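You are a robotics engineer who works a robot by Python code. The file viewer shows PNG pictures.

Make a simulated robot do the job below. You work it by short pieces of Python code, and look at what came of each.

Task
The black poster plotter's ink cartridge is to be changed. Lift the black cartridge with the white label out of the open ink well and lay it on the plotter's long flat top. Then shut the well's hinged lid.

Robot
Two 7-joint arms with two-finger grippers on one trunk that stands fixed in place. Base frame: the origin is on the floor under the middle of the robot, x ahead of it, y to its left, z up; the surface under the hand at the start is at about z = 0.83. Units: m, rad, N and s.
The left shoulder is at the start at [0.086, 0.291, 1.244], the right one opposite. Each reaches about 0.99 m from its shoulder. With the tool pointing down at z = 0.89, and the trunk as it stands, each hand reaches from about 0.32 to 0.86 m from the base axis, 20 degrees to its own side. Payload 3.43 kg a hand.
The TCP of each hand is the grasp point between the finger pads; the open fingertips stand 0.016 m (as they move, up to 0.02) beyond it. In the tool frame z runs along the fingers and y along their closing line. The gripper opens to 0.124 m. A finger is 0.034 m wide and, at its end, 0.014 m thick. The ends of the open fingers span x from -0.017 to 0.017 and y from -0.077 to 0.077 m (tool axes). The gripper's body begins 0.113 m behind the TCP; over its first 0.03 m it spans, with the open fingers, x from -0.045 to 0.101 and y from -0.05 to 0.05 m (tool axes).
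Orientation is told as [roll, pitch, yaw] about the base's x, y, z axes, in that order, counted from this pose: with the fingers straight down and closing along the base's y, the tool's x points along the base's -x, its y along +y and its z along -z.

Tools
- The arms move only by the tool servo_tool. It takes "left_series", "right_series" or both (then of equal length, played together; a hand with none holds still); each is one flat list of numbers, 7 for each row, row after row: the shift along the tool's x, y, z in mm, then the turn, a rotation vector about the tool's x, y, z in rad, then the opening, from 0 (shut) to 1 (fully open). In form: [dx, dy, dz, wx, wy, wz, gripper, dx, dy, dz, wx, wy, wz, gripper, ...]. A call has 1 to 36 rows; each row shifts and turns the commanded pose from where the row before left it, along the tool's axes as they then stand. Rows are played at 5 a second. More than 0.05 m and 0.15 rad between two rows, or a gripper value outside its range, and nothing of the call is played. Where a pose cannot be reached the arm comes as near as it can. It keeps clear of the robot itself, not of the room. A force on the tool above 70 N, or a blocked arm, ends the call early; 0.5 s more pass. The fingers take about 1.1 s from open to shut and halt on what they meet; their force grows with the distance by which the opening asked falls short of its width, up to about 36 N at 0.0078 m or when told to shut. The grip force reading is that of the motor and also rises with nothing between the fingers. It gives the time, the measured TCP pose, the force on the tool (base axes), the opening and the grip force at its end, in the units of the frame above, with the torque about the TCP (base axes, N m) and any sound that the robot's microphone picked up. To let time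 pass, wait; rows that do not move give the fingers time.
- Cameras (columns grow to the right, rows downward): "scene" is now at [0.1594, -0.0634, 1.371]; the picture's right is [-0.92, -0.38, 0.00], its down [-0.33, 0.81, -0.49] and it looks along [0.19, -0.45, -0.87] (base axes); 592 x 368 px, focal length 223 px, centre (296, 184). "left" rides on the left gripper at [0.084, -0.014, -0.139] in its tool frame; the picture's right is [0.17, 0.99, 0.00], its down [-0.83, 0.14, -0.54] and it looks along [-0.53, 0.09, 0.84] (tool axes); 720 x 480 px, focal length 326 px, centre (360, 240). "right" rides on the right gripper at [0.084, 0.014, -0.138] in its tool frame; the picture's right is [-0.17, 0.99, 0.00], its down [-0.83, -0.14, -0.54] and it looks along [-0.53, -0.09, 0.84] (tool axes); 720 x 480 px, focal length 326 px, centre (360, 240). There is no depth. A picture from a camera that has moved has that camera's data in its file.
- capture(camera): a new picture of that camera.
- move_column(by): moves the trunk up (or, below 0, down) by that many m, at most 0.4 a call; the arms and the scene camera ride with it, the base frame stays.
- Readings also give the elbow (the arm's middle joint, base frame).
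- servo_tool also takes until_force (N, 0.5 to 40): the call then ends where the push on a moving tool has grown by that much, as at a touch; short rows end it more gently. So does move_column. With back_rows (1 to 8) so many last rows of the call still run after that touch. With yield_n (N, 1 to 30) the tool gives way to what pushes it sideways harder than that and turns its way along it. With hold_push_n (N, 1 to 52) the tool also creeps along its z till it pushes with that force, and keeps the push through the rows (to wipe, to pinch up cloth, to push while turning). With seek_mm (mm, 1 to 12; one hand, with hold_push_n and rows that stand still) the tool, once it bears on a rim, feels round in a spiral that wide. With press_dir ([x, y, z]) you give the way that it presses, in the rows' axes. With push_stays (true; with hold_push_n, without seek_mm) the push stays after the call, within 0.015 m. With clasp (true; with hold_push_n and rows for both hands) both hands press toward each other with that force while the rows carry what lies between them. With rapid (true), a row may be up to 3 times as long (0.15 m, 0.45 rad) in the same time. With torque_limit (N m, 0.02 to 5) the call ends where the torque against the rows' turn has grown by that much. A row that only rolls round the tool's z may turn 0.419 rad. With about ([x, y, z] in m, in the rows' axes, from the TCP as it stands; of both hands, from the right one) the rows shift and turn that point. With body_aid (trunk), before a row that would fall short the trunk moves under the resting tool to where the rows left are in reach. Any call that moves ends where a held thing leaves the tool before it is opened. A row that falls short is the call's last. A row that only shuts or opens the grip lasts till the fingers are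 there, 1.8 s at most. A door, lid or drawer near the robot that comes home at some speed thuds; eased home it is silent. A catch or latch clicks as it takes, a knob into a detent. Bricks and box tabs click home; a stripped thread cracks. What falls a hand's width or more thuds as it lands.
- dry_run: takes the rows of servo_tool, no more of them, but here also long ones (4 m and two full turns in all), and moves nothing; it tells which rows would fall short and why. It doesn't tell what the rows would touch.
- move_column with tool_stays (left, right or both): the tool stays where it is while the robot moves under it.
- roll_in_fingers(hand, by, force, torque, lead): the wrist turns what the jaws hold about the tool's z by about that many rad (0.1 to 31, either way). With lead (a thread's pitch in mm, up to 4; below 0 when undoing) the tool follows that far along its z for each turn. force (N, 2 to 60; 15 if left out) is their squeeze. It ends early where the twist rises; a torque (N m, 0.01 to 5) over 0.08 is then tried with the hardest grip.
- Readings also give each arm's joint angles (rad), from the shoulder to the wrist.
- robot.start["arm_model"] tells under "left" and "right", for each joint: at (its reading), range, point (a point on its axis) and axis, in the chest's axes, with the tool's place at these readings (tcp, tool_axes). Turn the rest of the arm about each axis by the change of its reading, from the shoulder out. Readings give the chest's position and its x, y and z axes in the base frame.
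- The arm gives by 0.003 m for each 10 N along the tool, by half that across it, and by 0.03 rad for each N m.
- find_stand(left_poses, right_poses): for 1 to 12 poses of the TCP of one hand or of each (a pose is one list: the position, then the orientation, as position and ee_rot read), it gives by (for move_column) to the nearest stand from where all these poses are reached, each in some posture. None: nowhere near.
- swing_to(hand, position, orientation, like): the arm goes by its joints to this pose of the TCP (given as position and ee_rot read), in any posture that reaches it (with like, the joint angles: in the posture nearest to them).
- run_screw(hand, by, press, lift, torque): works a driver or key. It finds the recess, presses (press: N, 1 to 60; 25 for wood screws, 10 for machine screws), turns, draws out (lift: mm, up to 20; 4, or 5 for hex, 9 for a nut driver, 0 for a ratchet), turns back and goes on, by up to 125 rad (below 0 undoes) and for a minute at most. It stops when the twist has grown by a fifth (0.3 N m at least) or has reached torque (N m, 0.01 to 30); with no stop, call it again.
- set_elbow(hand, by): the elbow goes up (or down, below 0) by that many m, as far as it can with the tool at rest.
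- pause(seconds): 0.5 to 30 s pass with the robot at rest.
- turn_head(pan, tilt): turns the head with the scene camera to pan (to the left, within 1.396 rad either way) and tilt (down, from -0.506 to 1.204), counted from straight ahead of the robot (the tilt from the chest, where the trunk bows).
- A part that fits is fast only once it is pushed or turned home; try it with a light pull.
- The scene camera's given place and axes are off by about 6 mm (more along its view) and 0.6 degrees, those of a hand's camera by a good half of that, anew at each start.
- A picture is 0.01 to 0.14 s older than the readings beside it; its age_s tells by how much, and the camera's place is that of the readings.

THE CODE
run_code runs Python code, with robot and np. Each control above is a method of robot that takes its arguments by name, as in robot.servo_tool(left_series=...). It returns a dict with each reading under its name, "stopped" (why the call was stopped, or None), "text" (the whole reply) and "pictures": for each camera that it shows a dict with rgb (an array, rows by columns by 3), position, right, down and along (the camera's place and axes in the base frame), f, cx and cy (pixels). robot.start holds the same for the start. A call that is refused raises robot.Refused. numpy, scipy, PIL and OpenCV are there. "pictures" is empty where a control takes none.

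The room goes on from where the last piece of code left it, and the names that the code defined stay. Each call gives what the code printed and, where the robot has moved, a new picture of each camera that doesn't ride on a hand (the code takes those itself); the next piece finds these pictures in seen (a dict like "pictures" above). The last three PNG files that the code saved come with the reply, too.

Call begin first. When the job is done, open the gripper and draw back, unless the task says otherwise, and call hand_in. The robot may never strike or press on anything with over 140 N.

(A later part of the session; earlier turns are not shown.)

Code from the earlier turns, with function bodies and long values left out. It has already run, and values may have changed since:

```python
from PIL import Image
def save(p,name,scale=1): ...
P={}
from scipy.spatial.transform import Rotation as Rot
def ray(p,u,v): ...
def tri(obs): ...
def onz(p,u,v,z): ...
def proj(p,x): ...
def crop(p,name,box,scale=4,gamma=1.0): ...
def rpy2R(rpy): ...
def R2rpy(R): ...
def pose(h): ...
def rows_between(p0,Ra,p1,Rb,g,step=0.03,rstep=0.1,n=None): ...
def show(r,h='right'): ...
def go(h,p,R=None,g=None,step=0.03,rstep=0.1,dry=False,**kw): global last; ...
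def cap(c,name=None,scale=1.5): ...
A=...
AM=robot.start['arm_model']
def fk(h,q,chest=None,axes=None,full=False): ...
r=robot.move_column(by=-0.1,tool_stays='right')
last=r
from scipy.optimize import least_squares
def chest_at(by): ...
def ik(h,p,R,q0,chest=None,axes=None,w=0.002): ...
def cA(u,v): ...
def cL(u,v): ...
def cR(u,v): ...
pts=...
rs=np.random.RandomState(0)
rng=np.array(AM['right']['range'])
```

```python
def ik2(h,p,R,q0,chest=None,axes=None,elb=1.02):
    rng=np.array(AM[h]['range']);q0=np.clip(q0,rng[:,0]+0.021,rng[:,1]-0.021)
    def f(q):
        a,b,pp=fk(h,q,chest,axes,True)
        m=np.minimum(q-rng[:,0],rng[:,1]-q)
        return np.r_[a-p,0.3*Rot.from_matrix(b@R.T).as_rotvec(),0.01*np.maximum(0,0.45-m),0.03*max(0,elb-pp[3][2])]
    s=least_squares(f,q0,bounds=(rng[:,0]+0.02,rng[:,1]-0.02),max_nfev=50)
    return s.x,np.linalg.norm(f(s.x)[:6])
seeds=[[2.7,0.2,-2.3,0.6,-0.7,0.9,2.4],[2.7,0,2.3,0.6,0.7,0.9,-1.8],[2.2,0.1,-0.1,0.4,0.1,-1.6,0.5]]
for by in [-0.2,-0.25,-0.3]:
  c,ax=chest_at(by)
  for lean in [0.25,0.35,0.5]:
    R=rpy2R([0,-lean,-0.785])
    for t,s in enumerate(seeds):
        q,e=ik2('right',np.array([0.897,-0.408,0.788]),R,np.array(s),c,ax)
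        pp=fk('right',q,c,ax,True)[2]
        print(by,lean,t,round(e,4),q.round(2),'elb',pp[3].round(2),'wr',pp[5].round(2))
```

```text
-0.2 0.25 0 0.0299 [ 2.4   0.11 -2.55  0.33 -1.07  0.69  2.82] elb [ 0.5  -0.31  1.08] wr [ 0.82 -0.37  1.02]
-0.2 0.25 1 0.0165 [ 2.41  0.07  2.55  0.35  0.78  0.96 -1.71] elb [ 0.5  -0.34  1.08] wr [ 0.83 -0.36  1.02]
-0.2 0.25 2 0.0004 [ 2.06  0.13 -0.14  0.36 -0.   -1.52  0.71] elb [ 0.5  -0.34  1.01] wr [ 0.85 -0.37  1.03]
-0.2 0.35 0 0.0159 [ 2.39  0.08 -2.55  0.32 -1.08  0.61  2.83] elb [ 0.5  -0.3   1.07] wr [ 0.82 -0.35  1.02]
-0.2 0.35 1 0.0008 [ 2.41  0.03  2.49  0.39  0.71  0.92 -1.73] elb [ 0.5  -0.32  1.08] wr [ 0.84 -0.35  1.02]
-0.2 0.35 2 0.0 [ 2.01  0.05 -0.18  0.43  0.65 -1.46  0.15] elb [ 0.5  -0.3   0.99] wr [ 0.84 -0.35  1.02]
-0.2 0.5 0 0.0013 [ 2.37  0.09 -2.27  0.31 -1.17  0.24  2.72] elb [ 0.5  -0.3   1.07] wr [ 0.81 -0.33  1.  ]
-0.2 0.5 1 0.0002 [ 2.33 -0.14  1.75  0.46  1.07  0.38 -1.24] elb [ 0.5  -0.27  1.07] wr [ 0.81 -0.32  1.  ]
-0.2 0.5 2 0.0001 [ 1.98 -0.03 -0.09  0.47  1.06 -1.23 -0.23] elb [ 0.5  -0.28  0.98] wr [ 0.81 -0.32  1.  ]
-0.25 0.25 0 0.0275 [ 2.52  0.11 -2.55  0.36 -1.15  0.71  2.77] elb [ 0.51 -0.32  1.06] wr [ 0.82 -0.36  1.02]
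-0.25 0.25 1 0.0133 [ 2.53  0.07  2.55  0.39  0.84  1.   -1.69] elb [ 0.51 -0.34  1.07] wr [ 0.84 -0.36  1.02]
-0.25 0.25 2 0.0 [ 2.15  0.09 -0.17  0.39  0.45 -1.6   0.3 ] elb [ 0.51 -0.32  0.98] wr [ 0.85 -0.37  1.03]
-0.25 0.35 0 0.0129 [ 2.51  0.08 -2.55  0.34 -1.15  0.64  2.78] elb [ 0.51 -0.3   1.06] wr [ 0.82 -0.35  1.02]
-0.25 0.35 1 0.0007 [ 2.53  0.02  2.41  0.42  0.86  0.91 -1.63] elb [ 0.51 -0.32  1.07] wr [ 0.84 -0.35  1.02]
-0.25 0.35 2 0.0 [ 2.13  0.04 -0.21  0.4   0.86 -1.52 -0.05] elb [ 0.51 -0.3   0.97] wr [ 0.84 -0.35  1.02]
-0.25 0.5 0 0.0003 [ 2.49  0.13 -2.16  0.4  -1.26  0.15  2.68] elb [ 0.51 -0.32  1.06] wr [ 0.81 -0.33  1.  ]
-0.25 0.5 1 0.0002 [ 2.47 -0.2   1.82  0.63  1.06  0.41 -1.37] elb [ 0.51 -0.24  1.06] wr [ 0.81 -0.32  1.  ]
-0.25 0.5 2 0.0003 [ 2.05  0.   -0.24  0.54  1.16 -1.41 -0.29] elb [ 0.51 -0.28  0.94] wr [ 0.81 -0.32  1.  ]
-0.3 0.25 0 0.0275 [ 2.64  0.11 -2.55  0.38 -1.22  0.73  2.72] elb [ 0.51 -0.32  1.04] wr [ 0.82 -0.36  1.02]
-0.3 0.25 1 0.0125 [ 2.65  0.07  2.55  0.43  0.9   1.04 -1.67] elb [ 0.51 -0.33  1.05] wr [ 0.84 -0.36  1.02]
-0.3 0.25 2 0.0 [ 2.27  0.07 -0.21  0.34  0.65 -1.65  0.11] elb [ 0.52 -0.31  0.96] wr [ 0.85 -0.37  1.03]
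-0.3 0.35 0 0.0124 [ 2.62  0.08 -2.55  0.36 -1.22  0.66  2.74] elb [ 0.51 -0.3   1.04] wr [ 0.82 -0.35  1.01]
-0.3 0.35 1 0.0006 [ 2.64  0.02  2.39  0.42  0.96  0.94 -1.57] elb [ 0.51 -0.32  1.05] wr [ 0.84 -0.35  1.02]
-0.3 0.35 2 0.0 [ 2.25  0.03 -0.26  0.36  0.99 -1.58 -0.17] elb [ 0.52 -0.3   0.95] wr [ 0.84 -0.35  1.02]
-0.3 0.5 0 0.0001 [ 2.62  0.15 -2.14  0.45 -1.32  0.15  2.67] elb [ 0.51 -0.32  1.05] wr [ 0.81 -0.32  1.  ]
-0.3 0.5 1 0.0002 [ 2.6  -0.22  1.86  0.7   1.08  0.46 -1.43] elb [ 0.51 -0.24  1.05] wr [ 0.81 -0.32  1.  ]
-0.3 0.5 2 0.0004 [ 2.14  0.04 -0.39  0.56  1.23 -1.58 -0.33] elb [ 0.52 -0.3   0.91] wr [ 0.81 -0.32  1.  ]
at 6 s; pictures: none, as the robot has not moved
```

```python
print('wall/floor',onz(P['right'],452/1.5,560/1.5,0),onz(P['right'],470/1.5,610/1.5,0),onz(P['right'],440/1.5,550/1.5,0.0))
print('rail',onz(A,275/1.5,322/1.5,0.84),onz(A,80/1.5,0,0.84),'edge',onz(A,608/1.5,0,0.826), 'post',tri([(A,441/1.5,592/1.5),(P['right'],511/1.5,694/1.5)]))
qc=np.array(last['right_joint angles'])
for tgt,rp in [([0.76,-0.33,1.02],[0,-0.6,-0.3]),([0.76,-0.33,1.05],[0,-0.8,-0.3]),([0.74,-0.33,1.0],[0,-0.45,-0.4])]:
    q,e=ik2('right',np.array(tgt),rpy2R(rp),np.array(seeds[2]))
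    print(tgt,rp,q.round(2),e)
    for s in np.linspace(0,1,7):
        a,b,pp=fk('right',qc+(q-qc)*s,full=True)
        print('   ',round(s,2),'tcp',a.round(2),'elb',pp[3].round(2),'wr',pp[5].round(2))
```

```text
wall/floor [ 1.9917 -1.1449  0.    ] [ 2.358  -1.1594  0.    ] [ 1.9206 -1.1758  0.    ]
rail [ 0.7264 -0.6523  0.84  ] [ 0.5013 -0.6446  0.84  ] edge [ 0.5518 -0.351   0.826 ] post (array([ 1.533 , -0.768 ,  0.7114]), [0.0006, 0.0006])
[0.76, -0.33, 1.02] [0, -0.6, -0.3] [ 1.5   0.14 -0.13  1.72  0.   -1.99  0.33] 0.014340254089789435
    0.0 tcp [ 0.62 -0.41  1.06] elb [ 0.3  -0.52  1.39] wr [ 0.58 -0.41  1.3 ]
    0.17 tcp [ 0.68 -0.58  1.12] elb [ 0.2  -0.62  1.33] wr [ 0.52 -0.57  1.31]
    0.33 tcp [ 0.68 -0.72  1.14] elb [ 0.14 -0.67  1.2 ] wr [ 0.47 -0.66  1.25]
    0.5 tcp [ 0.68 -0.79  1.09] elb [ 0.14 -0.66  1.06] wr [ 0.48 -0.67  1.16]
    0.67 tcp [ 0.71 -0.75  1.01] elb [ 0.22 -0.6   0.95] wr [ 0.53 -0.6   1.1 ]
    0.83 tcp [ 0.76 -0.59  0.97] elb [ 0.32 -0.48  0.9 ] wr [ 0.61 -0.46  1.11]
    1.0 tcp [ 0.77 -0.33  1.01] elb [ 0.42 -0.34  0.93] wr [ 0.63 -0.29  1.21]
[0.76, -0.33, 1.05] [0, -0.8, -0.3] [ 1.57  0.38 -0.53  1.84  0.62 -1.97  0.1 ] 0.00014617889725159584
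    0.0 tcp [ 0.62 -0.41  1.06] elb [ 0.3  -0.52  1.39] wr [ 0.58 -0.41  1.3 ]
    0.17 tcp [ 0.69 -0.56  1.12] elb [ 0.2  -0.61  1.34] wr [ 0.53 -0.55  1.31]
    0.33 tcp [ 0.71 -0.69  1.17] elb [ 0.14 -0.67  1.23] wr [ 0.48 -0.64  1.25]
    0.5 tcp [ 0.7  -0.76  1.15] elb [ 0.14 -0.67  1.1 ] wr [ 0.49 -0.64  1.17]
    0.67 tcp [ 0.71 -0.74  1.09] elb [ 0.21 -0.63  0.99] wr [ 0.54 -0.57  1.13]
    0.83 tcp [ 0.75 -0.59  1.03] elb [ 0.31 -0.54  0.94] wr [ 0.59 -0.44  1.14]
    1.0 tcp [ 0.76 -0.33  1.05] elb [ 0.41 -0.42  0.96] wr [ 0.59 -0.28  1.22]
[0.74, -0.33, 1.0] [0, -0.45, -0.4] [ 1.48  0.13 -0.12  1.66 -0.   -1.99  0.42] 0.04915144487922195
    0.0 tcp [ 0.62 -0.41  1.06] elb [ 0.3  -0.52  1.39] wr [ 0.58 -0.41  1.3 ]
    0.17 tcp [ 0.68 -0.58  1.12] elb [ 0.2  -0.62  1.32] wr [ 0.52 -0.57  1.31]
    0.33 tcp [ 0.68 -0.73  1.14] elb [ 0.14 -0.67  1.2 ] wr [ 0.47 -0.67  1.25]
    0.5 tcp [ 0.67 -0.81  1.08] elb [ 0.14 -0.66  1.06] wr [ 0.48 -0.68  1.15]
    0.67 tcp [ 0.7  -0.77  0.99] elb [ 0.21 -0.6   0.94] wr [ 0.54 -0.61  1.08]
    0.83 tcp [ 0.75 -0.6   0.93] elb [ 0.32 -0.48  0.89] wr [ 0.61 -0.47  1.09]
    1.0 tcp [ 0.77 -0.33  0.98] elb [ 0.41 -0.34  0.92] wr [ 0.65 -0.29  1.19]
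at 6 s; pictures: none, as the robot has not moved
```

```python
path=[('pre',[0.86,-0.375,0.90],-0.785),('G',[0.897,-0.408,0.794],-0.785),('G2',[0.897,-0.408,0.802],-0.3),('U',[0.885,-0.40,0.89],-0.3),('M',[0.66,-0.47,0.89],-0.3),('Pl',[0.66,-0.47,0.853],-0.3)]
for fam,lean in [(2,0.35),(1,0.42),(0,0.5)]:
  for by in [-0.1,-0.2]:
    c,ax=chest_at(by);q=np.array(seeds[fam])
    for n,p,yaw in path:
        q,e=ik2('right',np.array(p),rpy2R([0,-lean,yaw]),q,c,ax)
        pp=fk('right',q,c,ax,True)[2]
        print(fam,by,n,round(e,4),q.round(2),'elb',pp[3].round(2),'wr',pp[5].round(2))
```

```text
2 -0.1 pre 0.0 [ 1.91  0.01 -0.28  0.52  1.01 -1.58 -0.12] elb [ 0.48 -0.28  1.07] wr [ 0.8  -0.32  1.13]
2 -0.1 G 0.0043 [ 1.92  0.1  -0.22  0.22  0.   -1.24  0.78] elb [ 0.48 -0.32  1.08] wr [ 0.83 -0.35  1.02]
2 -0.1 G2 0.0 [ 1.8   0.19 -0.09  0.48 -0.35 -1.3   0.54] elb [ 0.46 -0.36  1.04] wr [ 0.82 -0.38  1.03]
2 -0.1 U 0.0 [ 1.86  0.21 -0.02  0.63 -0.7  -1.51  0.83] elb [ 0.47 -0.37  1.06] wr [ 0.8  -0.38  1.12]
2 -0.1 M 0.0352 [ 1.19  0.17  0.27  1.83 -0.   -1.99 -0.01] elb [ 0.33 -0.36  0.85] wr [ 0.58 -0.44  1.09]
2 -0.1 Pl 0.0143 [ 1.15  0.16  0.27  1.82 -0.   -1.99 -0.01] elb [ 0.32 -0.36  0.84] wr [ 0.58 -0.44  1.07]
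2 -0.2 pre 0.0005 [ 2.17  0.02 -0.46  0.42  1.26 -1.77 -0.36] elb [ 0.5  -0.28  1.04] wr [ 0.8  -0.32  1.13]
2 -0.2 G 0.0 [ 2.02  0.05 -0.19  0.43  0.65 -1.48  0.15] elb [ 0.5  -0.31  0.99] wr [ 0.84 -0.35  1.02]
2 -0.2 G2 0.0 [ 2.04  0.02  0.1   0.45  0.97 -1.35 -0.75] elb [ 0.5 -0.3  1. ] wr [ 0.82 -0.38  1.03]
2 -0.2 U 0.0001 [ 2.12  0.06 -0.14  0.52  1.08 -1.63 -0.78] elb [ 0.5  -0.31  1.03] wr [ 0.8  -0.38  1.12]
2 -0.2 M 0.1445 [ 2.34  0.22 -0.43  0.05  1.45 -1.99 -1.36] elb [ 0.49 -0.36  1.11] wr [ 0.75 -0.5   1.15]
2 -0.2 Pl 0.1472 [ 2.3   0.21 -0.26  0.05  1.45 -1.83 -1.35] elb [ 0.5  -0.36  1.1 ] wr [ 0.76 -0.5   1.11]
1 -0.1 pre 0.0002 [ 2.35 -0.22  1.94  0.65  1.05  0.48 -1.39] elb [ 0.48 -0.24  1.2 ] wr [ 0.79 -0.3   1.12]
1 -0.1 G 0.002 [ 2.15  0.02  2.55  0.29  0.44  0.87 -1.88] elb [ 0.49 -0.32  1.11] wr [ 0.82 -0.34  1.02]
1 -0.1 G2 0.0004 [ 2.19  0.03  2.21  0.4   0.83  0.44 -2.01] elb [ 0.49 -0.33  1.13] wr [ 0.8  -0.38  1.03]
1 -0.1 U 0.0001 [ 2.34 -0.09  2.    0.6   1.03  0.31 -1.93] elb [ 0.49 -0.29  1.2 ] wr [ 0.79 -0.37  1.11]
1 -0.1 M 0.0002 [ 2.61 -0.35  2.05  1.83  0.99 -0.09 -2.74] elb [ 0.45 -0.19  1.29] wr [ 0.56 -0.44  1.11]
1 -0.1 Pl 0.0001 [ 2.58 -0.31  2.14  1.83  0.9  -0.14 -2.75] elb [ 0.46 -0.2   1.28] wr [ 0.56 -0.44  1.08]
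1 -0.2 pre 0.0002 [ 2.63 -0.25  2.05  0.78  1.07  0.6  -1.5 ] elb [ 0.48 -0.22  1.17] wr [ 0.79 -0.3   1.12]
1 -0.2 G 0.0002 [ 2.4  -0.04  2.19  0.42  0.9   0.72 -1.5 ] elb [ 0.5  -0.3   1.09] wr [ 0.83 -0.34  1.02]
1 -0.2 G2 0.0001 [ 2.45 -0.09  2.01  0.65  1.02  0.3  -1.97] elb [ 0.5  -0.28  1.11] wr [ 0.8  -0.38  1.03]
1 -0.2 U 0.0001 [ 2.62 -0.12  2.1   0.75  1.05  0.43 -2.05] elb [ 0.49 -0.27  1.17] wr [ 0.79 -0.37  1.11]
1 -0.2 M 0.0003 [ 2.82 -0.38  1.92  1.87  1.13  0.06 -2.77] elb [ 0.44 -0.18  1.24] wr [ 0.56 -0.44  1.11]
1 -0.2 Pl 0.0002 [ 2.75 -0.38  1.94  1.88  1.11 -0.02 -2.77] elb [ 0.45 -0.18  1.22] wr [ 0.56 -0.44  1.08]
0 -0.1 pre 0.0002 [ 2.31  0.2  -1.83  0.55 -1.34 -0.19  2.7 ] elb [ 0.48 -0.34  1.19] wr [ 0.78 -0.29  1.11]
0 -0.1 G 0.0113 [ 2.14  0.04 -2.55  0.25 -0.94  0.42  2.93] elb [ 0.49 -0.29  1.1 ] wr [ 0.8  -0.33  1.01]
0 -0.1 G2 0.0 [ 2.1   0.34 -1.59  0.49 -1.02 -0.21  1.98] elb [ 0.47 -0.39  1.12] wr [ 0.78 -0.37  1.02]
0 -0.1 U 0.0 [ 2.38  0.39 -2.06  0.8  -1.02  0.07  2.37] elb [ 0.47 -0.41  1.21] wr [ 0.77 -0.37  1.1 ]
0 -0.1 M 0.0001 [ 2.6   1.04 -2.04  1.88 -1.17 -0.29  2.66] elb [ 0.31 -0.61  1.22] wr [ 0.55 -0.44  1.1 ]
0 -0.1 Pl 0.0001 [ 2.54  1.03 -2.08  1.87 -1.09 -0.34  2.65] elb [ 0.32 -0.61  1.21] wr [ 0.55 -0.44  1.07]
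0 -0.2 pre 0.0003 [ 2.61  0.21 -2.08  0.7  -1.38  0.07  2.82] elb [ 0.48 -0.34  1.17] wr [ 0.78 -0.29  1.11]
0 -0.2 G 0.0013 [ 2.38  0.09 -2.28  0.31 -1.18  0.25  2.72] elb [ 0.5  -0.3   1.08] wr [ 0.81 -0.33  1.01]
0 -0.2 G2 0.0 [ 2.48  0.41 -2.07  0.83 -1.02  0.07  2.37] elb [ 0.48 -0.42  1.12] wr [ 0.78 -0.37  1.02]
0 -0.2 U 0.0 [ 2.65  0.4  -2.12  0.89 -1.11  0.16  2.41] elb [ 0.46 -0.42  1.17] wr [ 0.77 -0.37  1.1 ]
0 -0.2 M 0.0002 [ 2.77  1.06 -1.84  1.91 -1.43 -0.18  2.68] elb [ 0.31 -0.61  1.15] wr [ 0.55 -0.44  1.1 ]
0 -0.2 Pl 0.0002 [ 2.71  1.08 -1.88  1.92 -1.35 -0.23  2.68] elb [ 0.31 -0.62  1.14] wr [ 0.55 -0.44  1.07]
at 6 s; pictures: none, as the robot has not moved
```

```python
qc=np.array(last['right_joint angles'])
tgt,rp=[0.66,-0.50,1.08],[0,-0.55,-0.3]
q,e=ik2('right',np.array(tgt),rpy2R(rp),np.array([2.6,1.04,-2.04,1.88,-1.17,-0.29,2.66]))
print(q.round(2),e)
ok=e<0.003
for s in np.linspace(0,1,7):
    a,b,pp=fk('right',qc+(q-qc)*s,full=True)
    print('   ',round(s,2),'tcp',a.round(2),'elb',pp[3].round(2),'wr',pp[5].round(2))
    ok&=a[2]>1.0 and pp[3][2]>1.0
if ok:
    try:
        r=robot.swing_to(hand='right',position=tgt,orientation=rp,like=[float(x) for x in q]);last=r;show(r)
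        B=cap('right','right.png')
    except robot.Refused as ex: print('refused',ex)
```

```text
[ 2.95  1.02 -1.97  1.76 -1.45 -0.04  2.56] 0.0005364387761028506
    0.0 tcp [ 0.62 -0.41  1.06] elb [ 0.3  -0.52  1.39] wr [ 0.58 -0.41  1.3 ]
    0.17 tcp [ 0.55 -0.61  1.12] elb [ 0.17 -0.59  1.38] wr [ 0.47 -0.59  1.35]
    0.33 tcp [ 0.48 -0.7   1.06] elb [ 0.08 -0.65  1.3 ] wr [ 0.38 -0.69  1.29]
    0.5 tcp [ 0.49 -0.67  0.97] elb [ 0.09 -0.67  1.2 ] wr [ 0.39 -0.7   1.19]
    0.67 tcp [ 0.56 -0.58  0.94] elb [ 0.16 -0.67  1.15] wr [ 0.46 -0.64  1.15]
    0.83 tcp [ 0.62 -0.51  0.98] elb [ 0.25 -0.65  1.19] wr [ 0.53 -0.54  1.2 ]
    1.0 tcp [ 0.66 -0.5   1.08] elb [ 0.28 -0.6   1.3 ] wr [ 0.54 -0.46  1.29]
at 6 s; pictures: none, as the robot has not moved
```

```python
r=robot.move_column(by=0.1);last=r;show(r)
qc=np.array(last['right_joint angles'])
tgt,rp=[0.62,-0.55,1.10],[0,-0.55,-0.3]
q,e=ik2('right',np.array(tgt),rpy2R(rp),np.array([2.6,1.04,-2.04,1.88,-1.17,-0.29,2.66]))
print(q.round(2),e)
ok=e<0.003
for s in np.linspace(0,1,7):
    a,b,pp=fk('right',qc+(q-qc)*s,full=True)
    print('   ',round(s,2),'tcp',a.round(2),'elb',pp[3].round(2),'wr',pp[5].round(2))
    ok&=a[2]>0.98 and pp[3][2]>1.0
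if ok:
    try:
        r=robot.swing_to(hand='right',position=tgt,orientation=rp,like=[float(x) for x in q]);last=r;show(r)
        B=cap('right','right.png')
    except robot.Refused as ex: print('refused',ex)
```

```text
t 7.7 stop None pos [0.62, -0.41, 1.1594] rot [0.003, -0.145, -0.002] F [0.5, 0.1, 0.1] T [0.0, 0.02, 0.02] gap 0.1239 gf 0.0 
  q [-0.063, 2.536, 0.613, 1.602, -1.14, 0.637, 2.386] elb [0.2937, -0.4935, 1.4978] chest [0.0698, 0.0006, 1.2544]
[ 2.7   1.22 -1.89  1.84 -1.4  -0.18  2.45] 0.0001749370017655779
    0.0 tcp [ 0.62 -0.41  1.16] elb [ 0.29 -0.49  1.5 ] wr [ 0.59 -0.41  1.4 ]
    0.17 tcp [ 0.55 -0.62  1.23] elb [ 0.16 -0.57  1.5 ] wr [ 0.47 -0.59  1.46]
    0.33 tcp [ 0.45 -0.73  1.18] elb [ 0.06 -0.63  1.43] wr [ 0.36 -0.7   1.4 ]
    0.5 tcp [ 0.44 -0.73  1.08] elb [ 0.04 -0.66  1.33] wr [ 0.34 -0.72  1.3 ]
    0.67 tcp [ 0.49 -0.66  1.02] elb [ 0.09 -0.68  1.26] wr [ 0.39 -0.68  1.24]
    0.83 tcp [ 0.57 -0.58  1.03] elb [ 0.17 -0.67  1.26] wr [ 0.46 -0.59  1.25]
    1.0 tcp [ 0.62 -0.55  1.1 ] elb [ 0.23 -0.64  1.33] wr [ 0.5  -0.51  1.31]
t 16.7 stop None pos [0.6195, -0.5488, 1.1] rot [0.001, -0.548, -0.299] F [-0.8, 0.4, 0.8] T [-0.02, 0.02, 0.01] gap 0.1239 gf 0.1 
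  q [2.726, 1.213, -1.927, 1.841, -1.388, -0.166, 2.454] elb [0.2252, -0.6414, 1.3275] chest [0.0685, -0.0006, 1.2535]
at 17 s; pictures: scene, right.png
```

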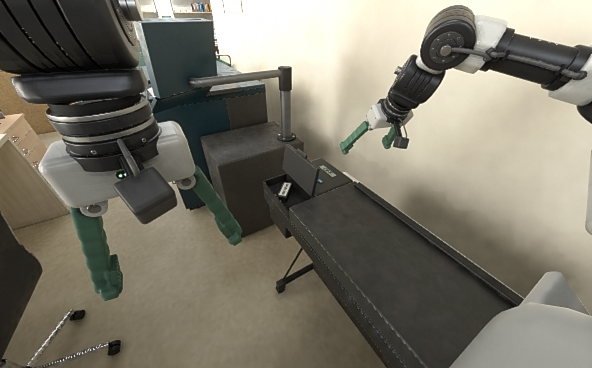

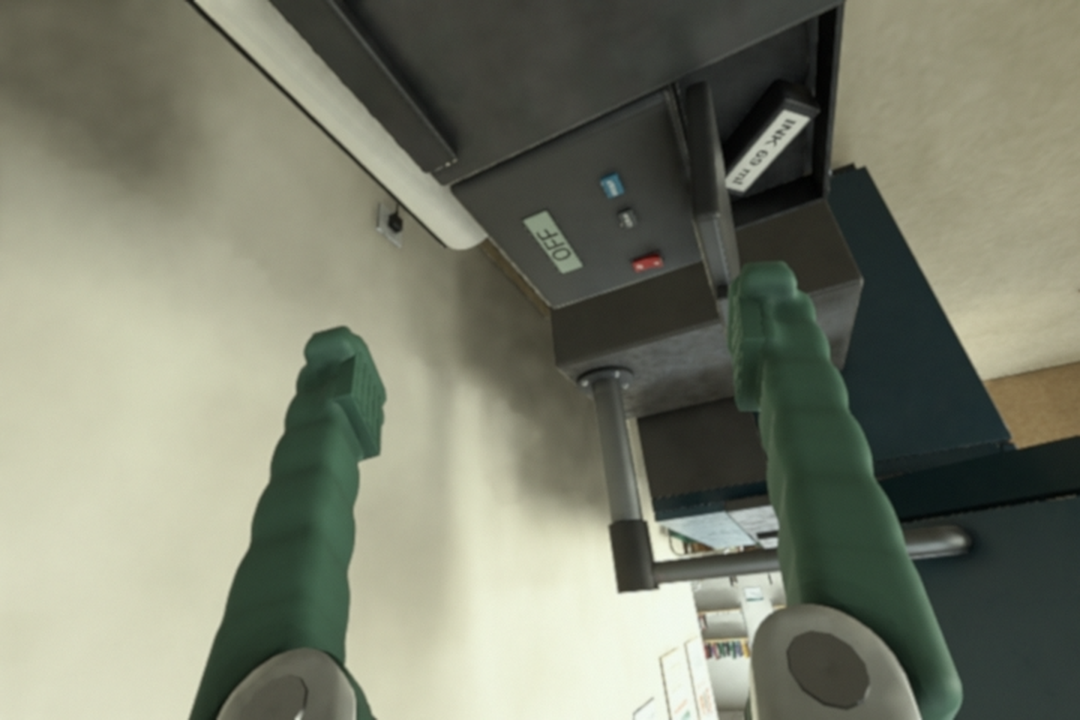

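```python
rr=go('right',[0.79,-0.34,1.09],[0,-0.52,-0.6],g=0.6,dry=True)
if 'fall short' not in rr['text']:
    go('right',[0.79,-0.34,1.09],[0,-0.52,-0.6],g=0.6)
    r=robot.move_column(by=-0.12);last=r;show(r)
    C=cap('right','right.png')
```

```text
every row is in reach
t 19.0 stop None pos [0.7929, -0.3408, 1.0906] rot [-0.006, -0.521, -0.599] F [-0.4, -0.1, 0.0] T [0.01, 0.0, -0.01] gap 0.0748 gf 0.0 
  q [2.501, 0.379, -1.948, 1.145, -1.395, -0.086, 2.901] elb [0.4297, -0.406, 1.3739] chest [0.0686, -0.0003, 1.2532]
  >> right joints allow a turn about the tool's z of: [0.0, -6.109]
t 21.0 stop None pos [0.7906, -0.3423, 0.9722] rot [-0.002, -0.518, -0.598] F [-0.5, 0.0, -0.2] T [0.0, 0.01, 0.03] gap 0.0748 gf 0.1 
  q [2.573, 0.44, -1.854, 1.253, -1.463, -0.159, 2.948] elb [0.4468, -0.4258, 1.2504] chest [0.0899, 0.0008, 1.1418]
at 21 s; pictures: scene, right.png
```

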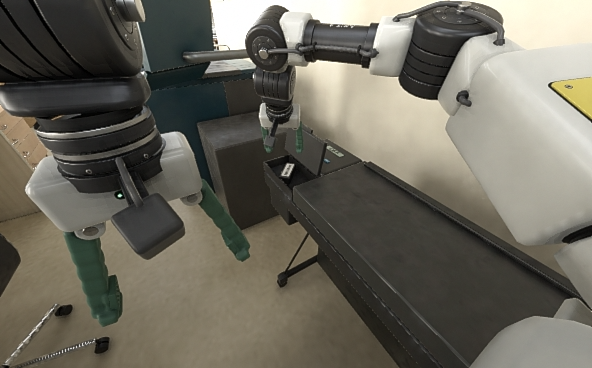

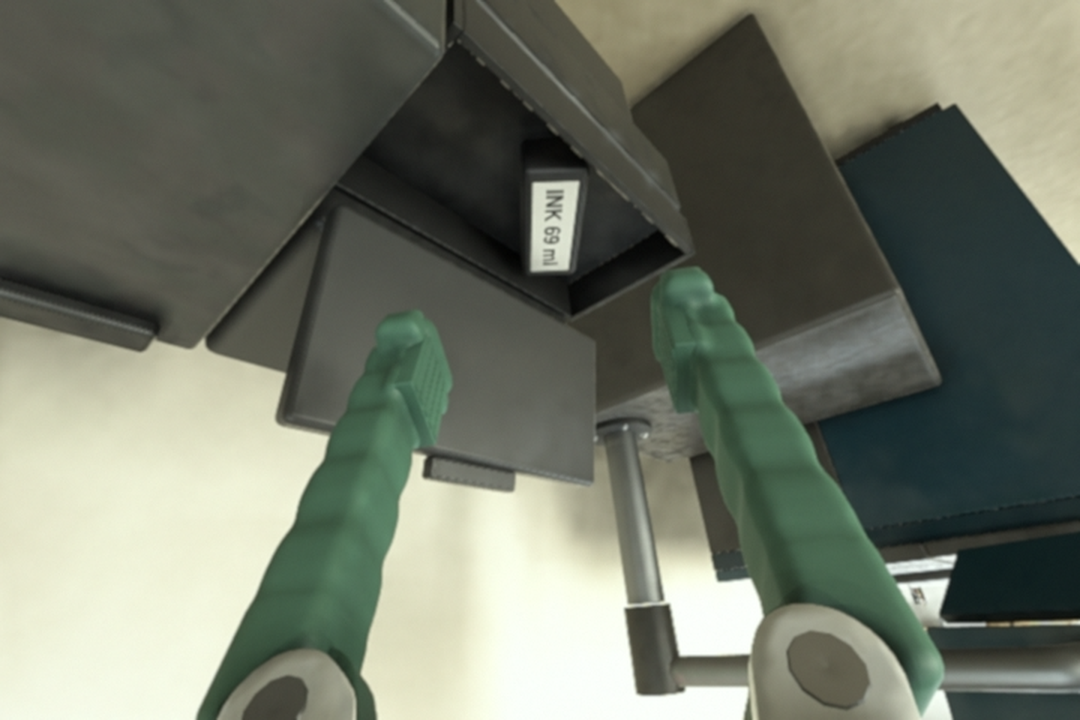

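```python
crop(C,'c1.png',(270,10,480,230),5,0.6)
crop(C,'c2.png',(170,100,420,340),4,0.7)
crop(B,'c3.png',(420,0,580,220),5,0.6)
```

```text
at 21 s; pictures: c1.png, c2.png, c3.png
```

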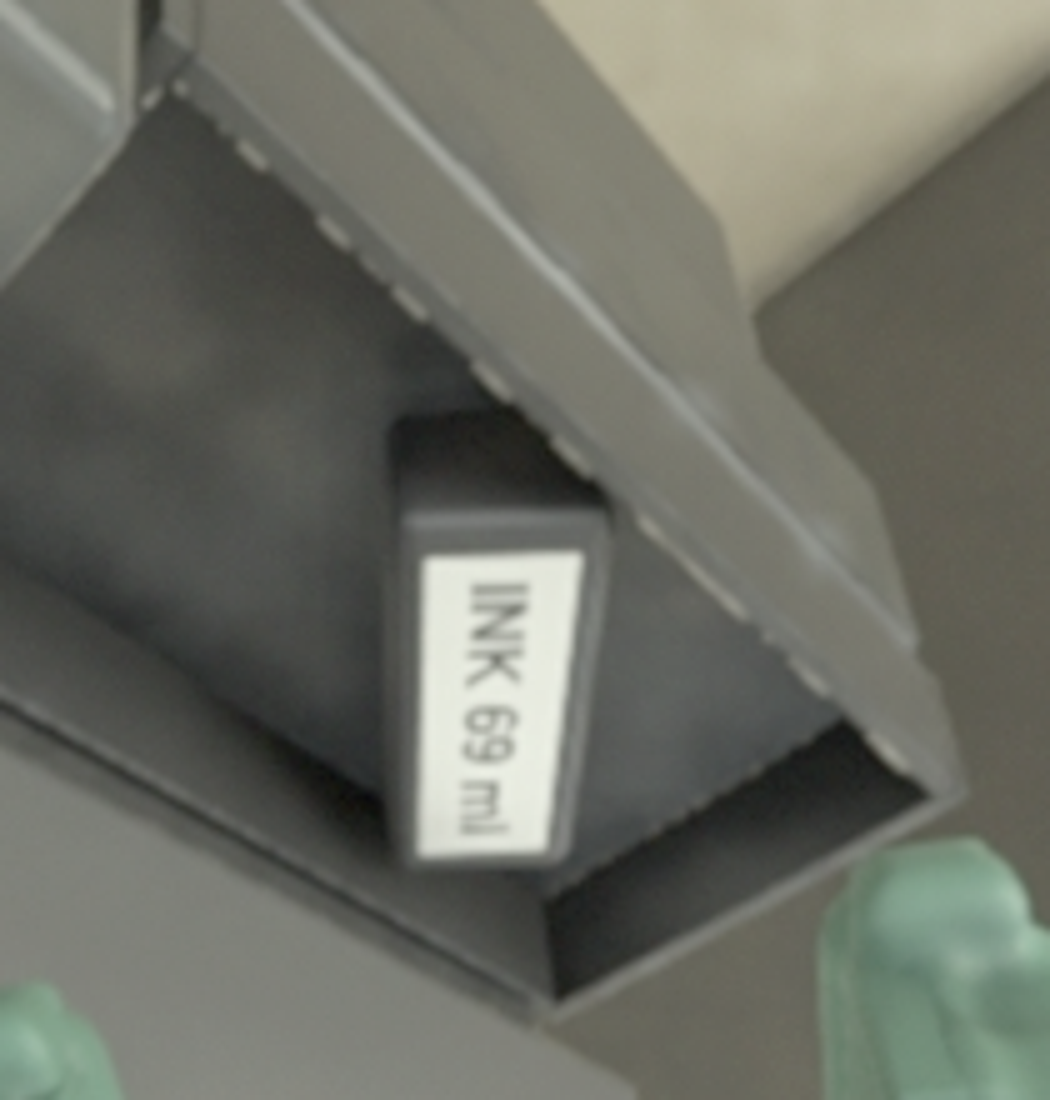

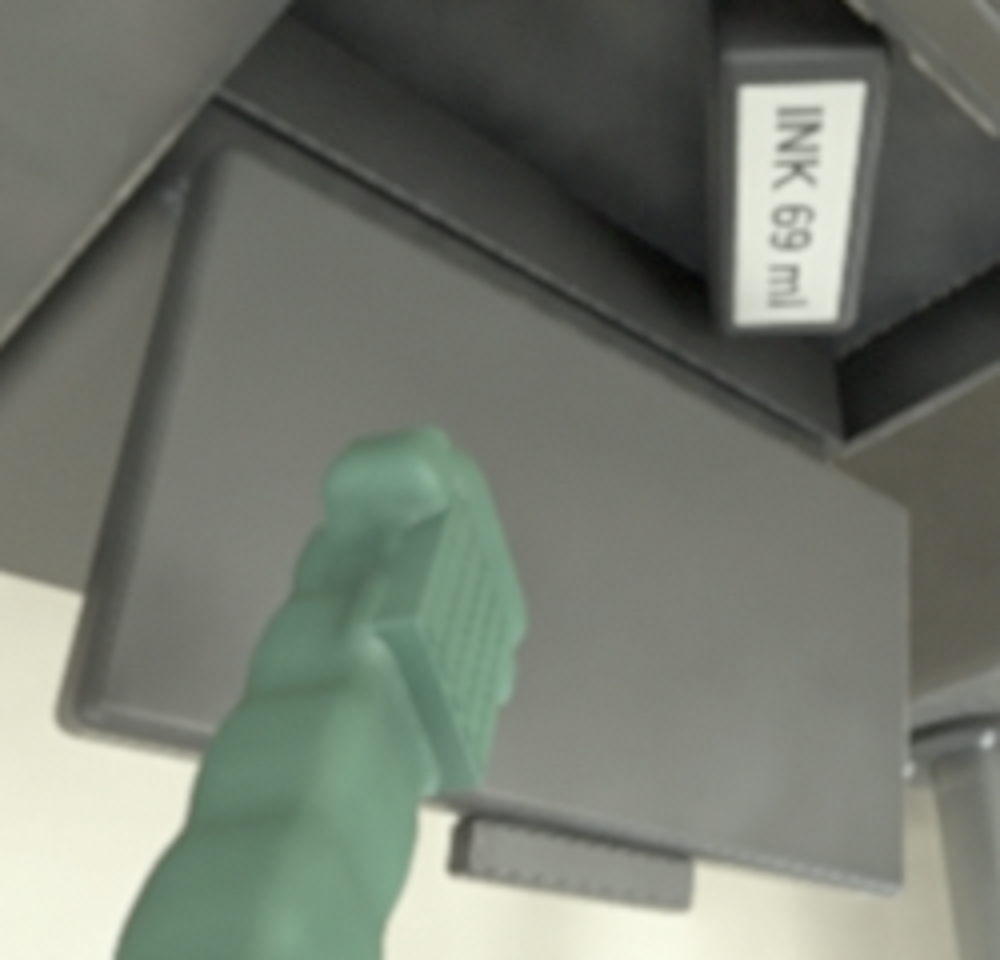

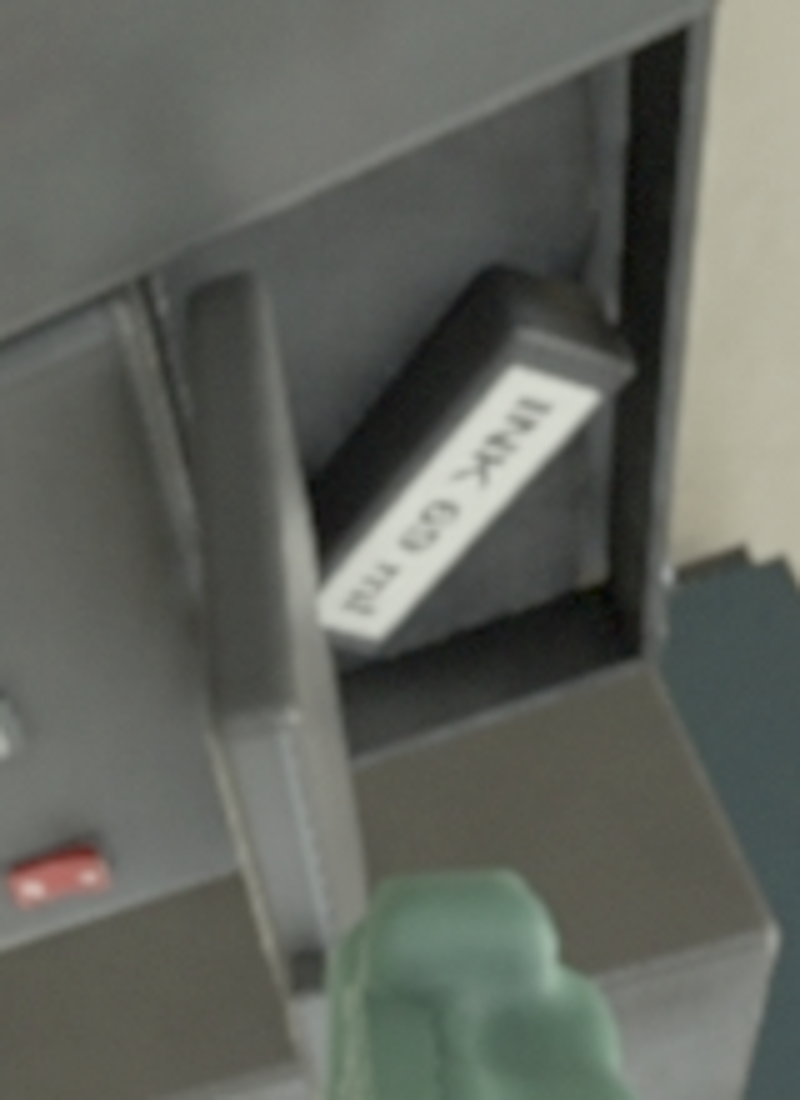

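```python
def cC(u,v): return (C,270+u/5-0.5,10+v/5-0.5)
def cC2(u,v): return (C,170+u/4-0.5,100+v/4-0.5)
def cB(u,v): return (B,420+u/5-0.5,0+v/5-0.5)
pts2={'l1':pts['l1']+[cC(421,556),cB(513,365)],'l2':pts['l2']+[cC(585,551),cB(603,392)],'l3':pts['l3']+[cC(548,855),cB(378,641)],'l4':pts['l4']+[cC(417,857),cB(318,622)],
'bot1':pts['bot1']+[cC(393,420),cB(495,265)],'top1':[cA(622,275),cL(503,412),cR(535,310),cC(403,515),cB(522,325)],'top2':[cA(715,333),cR(645,372),cC(607,512),cB(635,368)],
'topcorner':pts['topcorner']+[cC(120,130),cB(712,8)],'wellfar_l':pts['wellfar_l']+[cC(966,797),cB(660,665)],'wellfar_l_in':[cA(748,575),cR(665,658),cC(928,795),cB(640,652)],
'wellfar_r_in':[cL(272,783),cC(555,1000)],'floor far l':[cA(735,513),cR(632,562),cB(607,590)],'floor far r':[cL(350,697),cC(545,897)],
'lidtop_near_in':pts['lidtop_near_in']+[cC2(92,715),cB(290,715)],'lidbot_far':pts['lidbot_far']+[cC2(908,512)],'lidbot_near':pts['lidbot_near']+[cC2(228,148),cB(252,272)],'lidtop_far':pts['lidtop_far']+[cC2(900,888)],
'lidtop_near_out':[cA(180,528),cC2(60,720),cB(213,725)],'tab_near':[cA(305,808),cC2(472,872),cB(320,990)]}
G={}
for k,o in pts2.items():
    G[k],e=tri(o);print(k,G[k],e)
lab=np.array([G[k] for k in ['l1','l2','l3','l4']]);d=(lab[2]+lab[3]-lab[0]-lab[1])/2
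print(lab.mean(0),np.arctan2(d[1],d[0]),np.linalg.norm(d))
zt=lab[:,2].mean()
lab2=np.array([onz(*cC(*x),zt) for x in [(421,556),(585,551),(548,855),(417,857)]]);print(lab2,lab2.mean(0));d=(lab2[2]+lab2[3]-lab2[0]-lab2[1])/2;print(np.arctan2(d[1],d[0]))
print([onz(*cC(*x),zt) for x in [(400,515),(610,512),(567,866),(405,868)]])
```

```text
l1 [ 0.8561 -0.3905  0.7988] [0.0005, 0.0025, 0.0013, 0.0015, 0.0018]
l2 [ 0.8788 -0.3673  0.7992] [0.0014, 0.0015, 0.001, 0.0017, 0.0017]
l3 [ 0.945  -0.4327  0.8006] [0.0008, 0.0025, 0.0016, 0.0009, 0.0008]
l4 [ 0.9168 -0.4512  0.8048] [0.0023, 0.002, 0.0008, 0.0008, 0.0028]
bot1 [ 0.8478 -0.3874  0.7713] [0.0007, 0.0023, 0.0012, 0.0009, 0.0011]
top1 [ 0.8484 -0.3874  0.7963] [0.0008, 0.0017, 0.0013, 0.0016, 0.0011]
top2 [ 0.8751 -0.3602  0.7992] [0.0003, 0.0008, 0.0002, 0.001]
topcorner [ 0.7592 -0.3534  0.8243] [0.0019, 0.0031, 0.005, 0.0029, 0.0066]
wellfar_l [ 0.9992 -0.3497  0.805 ] [0.0009, 0.0002, 0.0001, 0.0009]
wellfar_l_in [ 0.9905 -0.3552  0.8052] [0.0004, 0.0015, 0.0006, 0.001]
wellfar_r_in [ 0.8557 -0.374   0.9113] [0.0008, 0.0008]
floor far l [ 0.997  -0.3546  0.7702] [0.0006, 0.0014, 0.0012]
floor far r [ 1.002  -0.4761  0.7608] [0.0003, 0.0003]
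lidtop_near_in [ 0.7612 -0.4756  0.9583] [0.0014, 0.0041, 0.0015, 0.0024, 0.0019]
lidbot_far [ 0.9991 -0.4528  0.8388] [0.0023, 0.0021, 0.0008]
lidbot_near [ 0.7646 -0.4542  0.835 ] [0.0005, 0.0042, 0.0016, 0.0023, 0.0017]
lidtop_far [ 0.9956 -0.4755  0.96  ] [0.0007, 0.0022, 0.0018]
lidtop_near_out [ 0.7641 -0.4901  0.9542] [0.001, 0.0004, 0.0007]
tab_near [ 0.8495 -0.4823  0.9712] [0.0016, 0.0009, 0.0012]
[ 0.8992 -0.4104  0.8009] -0.7822218089887975 0.08953703230760043
[[ 0.8554 -0.3911  0.8009]
 [ 0.8779 -0.3683  0.8009]
 [ 0.945  -0.4336  0.8009]
 [ 0.9214 -0.4555  0.8009]] [ 0.8999 -0.4121  0.8009]
-0.7722638741375384
[array([ 0.8455, -0.3871,  0.8009]), array([ 0.8741, -0.3592,  0.8009]), array([ 0.952 , -0.4332,  0.8009]), array([ 0.9222, -0.4605,  0.8009])]
at 21 s; pictures: none, as the robot has not moved
```

```python
print(chest_at(-0.12),last['chest position'],last['chest axes'])
Gp=np.array([0.898,-0.409,0.799])
for by in [-0.2,-0.25,-0.3]:
  c,ax=chest_at(by)
  for lean in [0.5,0.56]:
    R=rpy2R([0,-lean,-0.777]);q=np.array(last['right_joint angles'])
    for back in [0.11,0.05,0]:
        p=Gp-R[:,2]*back
        q,e=ik2('right',p,R,q,c,ax)
        pp=fk('right',q,c,ax,True)[2]
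        print(by,lean,back,p.round(3),round(e,4),q.round(2),'elb',pp[3].round(2),'wr',pp[5].round(2))
```

```text
(array([0.0897, 0.    , 1.1436]), array([[ 0.8029,  0.    , -0.5961],
       [ 0.    ,  1.    ,  0.    ],
       [ 0.5961,  0.    ,  0.8029]])) [0.0899, 0.0008, 1.1418] [[0.8036, 0.0, -0.5951], [0.0, 1.0, 0.0], [0.5951, 0.0, 0.8036]]
-0.2 0.5 0.11 [ 0.86  -0.372  0.896] 0.0002 [ 2.61  0.21 -2.07  0.72 -1.38  0.06  2.83] elb [ 0.48 -0.34  1.17] wr [ 0.78 -0.29  1.11]
-0.2 0.5 0.05 [ 0.881 -0.392  0.843] 0.0002 [ 2.48  0.18 -2.05  0.52 -1.3   0.03  2.71] elb [ 0.5  -0.33  1.12] wr [ 0.8  -0.31  1.06]
-0.2 0.5 0 [ 0.898 -0.409  0.799] 0.0013 [ 2.38  0.09 -2.29  0.31 -1.17  0.26  2.71] elb [ 0.5  -0.3   1.08] wr [ 0.81 -0.33  1.01]
-0.2 0.56 0.11 [ 0.856 -0.368  0.892] 0.0003 [ 2.59  0.26 -1.98  0.84 -1.4  -0.1   2.89] elb [ 0.48 -0.36  1.16] wr [ 0.76 -0.28  1.1 ]
-0.2 0.56 0.05 [ 0.879 -0.39   0.841] 0.0002 [ 2.46  0.25 -1.88  0.66 -1.34 -0.2   2.74] elb [ 0.49 -0.36  1.12] wr [ 0.79 -0.3   1.05]
-0.2 0.56 0 [ 0.898 -0.409  0.799] 0.0001 [ 2.38  0.17 -1.97  0.44 -1.22 -0.11  2.64] elb [ 0.5  -0.33  1.08] wr [ 0.81 -0.32  1.01]
-0.25 0.5 0.11 [ 0.86  -0.372  0.896] 0.0003 [ 2.73  0.2  -2.12  0.71 -1.41  0.14  2.81] elb [ 0.48 -0.34  1.15] wr [ 0.78 -0.29  1.11]
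-0.25 0.5 0.05 [ 0.881 -0.392  0.843] 0.0002 [ 2.62  0.19 -2.11  0.58 -1.34  0.11  2.74] elb [ 0.5  -0.33  1.11] wr [ 0.8  -0.31  1.06]
-0.25 0.5 0 [ 0.898 -0.409  0.799] 0.0004 [ 2.51  0.13 -2.19  0.39 -1.26  0.18  2.67] elb [ 0.51 -0.31  1.07] wr [ 0.81 -0.33  1.01]
-0.25 0.56 0.11 [ 0.856 -0.368  0.892] 0.0003 [ 2.72  0.25 -2.02  0.85 -1.44 -0.03  2.89] elb [ 0.48 -0.36  1.15] wr [ 0.76 -0.28  1.1 ]
-0.25 0.56 0.05 [ 0.879 -0.39   0.841] 0.0002 [ 2.6   0.25 -1.96  0.71 -1.37 -0.11  2.78] elb [ 0.49 -0.36  1.11] wr [ 0.79 -0.3   1.05]
-0.25 0.56 0 [ 0.898 -0.409  0.799] 0.0002 [ 2.51  0.21 -1.98  0.54 -1.29 -0.09  2.68] elb [ 0.5  -0.34  1.07] wr [ 0.81 -0.32  1.01]
-0.3 0.5 0.11 [ 0.86  -0.372  0.896] 0.0003 [ 2.85  0.16 -2.19  0.67 -1.45  0.24  2.77] elb [ 0.48 -0.33  1.13] wr [ 0.78 -0.29  1.11]
-0.3 0.5 0.05 [ 0.881 -0.392  0.843] 0.0002 [ 2.73  0.17 -2.13  0.57 -1.4   0.16  2.71] elb [ 0.5  -0.33  1.09] wr [ 0.8  -0.31  1.06]
-0.3 0.5 0 [ 0.898 -0.409  0.799] 0.0002 [ 2.63  0.14 -2.18  0.42 -1.32  0.19  2.65] elb [ 0.51 -0.32  1.05] wr [ 0.81 -0.33  1.01]
-0.3 0.56 0.11 [ 0.856 -0.368  0.892] 0.0003 [ 2.86  0.22 -2.12  0.84 -1.45  0.1   2.88] elb [ 0.48 -0.35  1.13] wr [ 0.76 -0.28  1.1 ]
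-0.3 0.56 0.05 [ 0.879 -0.39   0.841] 0.0003 [ 2.72  0.24 -2.01  0.72 -1.42 -0.03  2.78] elb [ 0.49 -0.35  1.09] wr [ 0.79 -0.3   1.05]
-0.3 0.56 0 [ 0.898 -0.409  0.799] 0.0002 [ 2.63  0.22 -2.01  0.58 -1.34 -0.05  2.7 ] elb [ 0.51 -0.35  1.05] wr [ 0.81 -0.32  1.01]
at 21 s; pictures: none, as the robot has not moved
```

```python
Rg=rpy2R([0,-0.55,-0.777])
pre=Gp-Rg[:,2]*0.12
print(pre)
rr=go('right',[pre[0],pre[1],0.96],[0,-0.55,-0.65],g=0.45,dry=True)
if 'fall short' not in rr['text']:
    go('right',[pre[0],pre[1],0.96],[0,-0.55,-0.65],g=0.45,step=0.02)
    r=robot.move_column(by=-0.055);last=r;show(r)
    r=robot.move_column(by=-0.055,tool_stays='right');last=r;show(r)
    rr=go('right',pre,Rg,dry=True)
    D=cap('right','right.png')
```

```text
[ 0.8533 -0.365   0.9013]
every row is in reach
t 22.3 stop None pos [0.8549, -0.3651, 0.9586] rot [0.0, -0.55, -0.649] F [0.2, 0.0, 1.0] T [-0.03, 0.01, 0.01] gap 0.0558 gf 0.0 
  q [2.501, 0.297, -1.965, 0.869, -1.326, -0.101, 2.777] elb [0.4692, -0.3764, 1.2377] chest [0.0892, 0.0008, 1.1502]
  >> right joints allow a turn about the tool's z of: [0.349, -6.109]
t 23.6 stop None pos [0.853, -0.3656, 0.9063] rot [0.003, -0.557, -0.652] F [-0.8, 0.6, 0.5] T [-0.01, 0.02, -0.01] gap 0.0558 gf 0.1 
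  q [2.456, 0.37, -1.658, 0.918, -1.464, -0.354, 2.733] elb [0.4813, -0.3977, 1.1546] chest [0.1012, -0.0001, 1.0953]
t 25.2 stop None pos [0.8536, -0.3636, 0.9034] rot [0.003, -0.553, -0.65] F [0.0, 0.3, 0.7] T [0.01, 0.03, -0.01] gap 0.0558 gf 0.2 
  q [2.679, 0.367, -1.866, 1.007, -1.459, -0.145, 2.819] elb [0.479, -0.4014, 1.1556] chest [0.1186, 0.0004, 1.0389]
every row is in reach
at 25 s; pictures: scene, right.png
```

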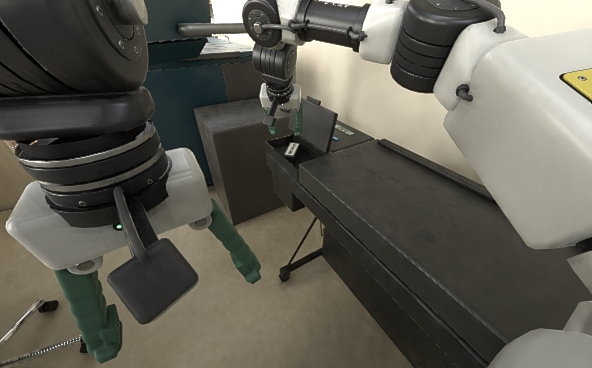

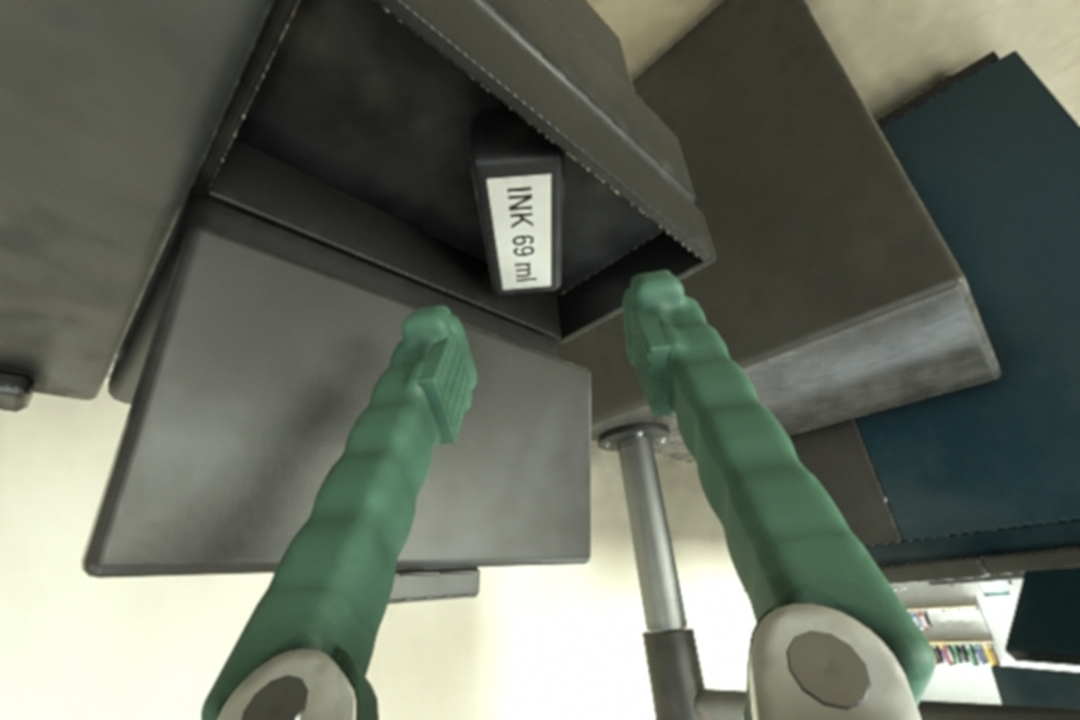

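```python
mid=Gp-Rg[:,2]*0.06
rr=go('right',mid,Rg,dry=True)
if 'fall short' not in rr['text']:
    go('right',mid,Rg,step=0.01,rstep=0.03,until_force=6)
    E=cap('right','right.png')
import cv2
def label_corners(p,box):
    a=np.asarray(p['rgb']).astype(np.uint8)
    x0,y0,x1,y1=box;s=6
    g=cv2.resize(cv2.cvtColor(a[y0:y1,x0:x1],cv2.COLOR_RGB2GRAY),None,fx=s,fy=s,interpolation=cv2.INTER_CUBIC)
    m=(g>150).astype(np.uint8)
    cs,_=cv2.findContours(m,cv2.RETR_EXTERNAL,cv2.CHAIN_APPROX_NONE)
    c=cv2.convexHull(max(cs,key=cv2.contourArea))
    ap=cv2.approxPolyDP(c,0.03*cv2.arcLength(c,True),True)[:,0,:]
    return (ap+0.5)/s-0.5+[x0,y0]
for p,box in [(C,(340,110,400,190)),(D,(315,105,385,200))]:
    cs=label_corners(p,box);w=np.array([onz(p,u,v,0.8003) for u,v in cs]);print(cs,w,w.mean(0))
```

```text
every row is in reach
t 28.2 stop None pos [0.8749, -0.3883, 0.8494] rot [0.001, -0.555, -0.779] F [0.3, 0.3, 0.4] T [0.0, 0.0, 0.0] gap 0.0558 gf 0.0 
  q [2.571, 0.295, -1.904, 0.798, -1.405, -0.166, 2.824] elb [0.4981, -0.3734, 1.1177] chest [0.1186, 0.0003, 1.0388]
  >> right joints allow a turn about the tool's z of: [0.175, -6.109]
[[384.75   120.4167]
 [378.4167 178.5833]
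 [354.4167 179.9167]
 [354.9167 122.0833]] [[ 0.8778 -0.3703  0.8003]
 [ 0.9421 -0.4322  0.8003]
 [ 0.9219 -0.4535  0.8003]
 [ 0.8579 -0.3918  0.8003]] [ 0.8999 -0.4119  0.8003]
[[365.9167 115.75  ]
 [366.75   189.4167]
 [335.9167 192.4167]
 [324.4167 119.5833]] [[ 0.8769 -0.3706  0.8003]
 [ 0.941  -0.4325  0.8003]
 [ 0.9211 -0.4538  0.8003]
 [ 0.857  -0.3917  0.8003]] [ 0.899  -0.4121  0.8003]
at 28 s; pictures: scene, right.png
```

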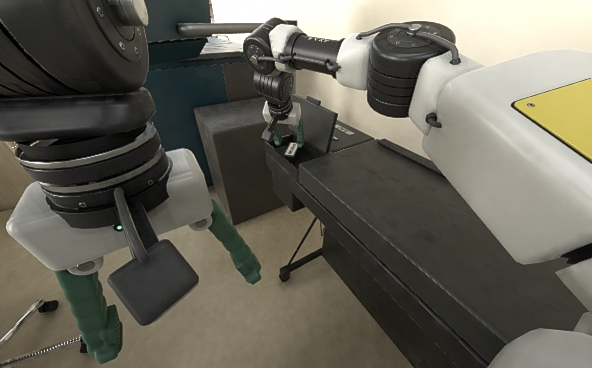

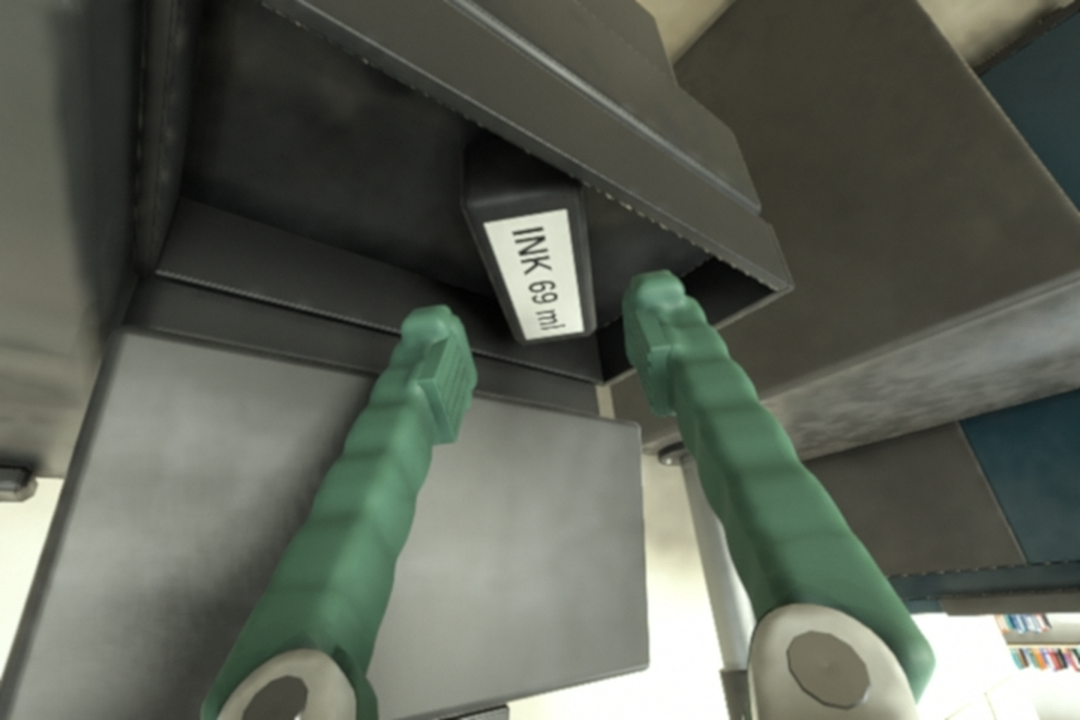

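```python
cs=label_corners(E,(315,130,400,235));w=np.array([onz(E,u,v,0.8003) for u,v in cs]);print(w,w.mean(0))
p,R=pose('right')
im=cv2.resize(np.asarray(E['rgb']).astype(np.uint8),None,fx=2,fy=2,interpolation=cv2.INTER_CUBIC)
for y in [-0.028,0.028,-0.042,0.042]:
    for x,z in [(0.017,0.018),(0.017,-0.02),(-0.017,0.018)]:
        uv=proj(E,p+R@[x,y,z]);cv2.circle(im,tuple(int(a) for a in (uv+0.5)*2),3,(255,0,0),-1)
Image.fromarray(im[250:700,450:1000]).resize((1100,900)).save('c1.png')
rr=go('right',Gp,Rg,dry=True)
```

```text
[[ 0.8746 -0.3701  0.8003]
 [ 0.938  -0.431   0.8003]
 [ 0.9183 -0.4526  0.8003]
 [ 0.8548 -0.3912  0.8003]] [ 0.8964 -0.4112  0.8003]
every row is in reach
at 28 s; pictures: scene, c1.png
```

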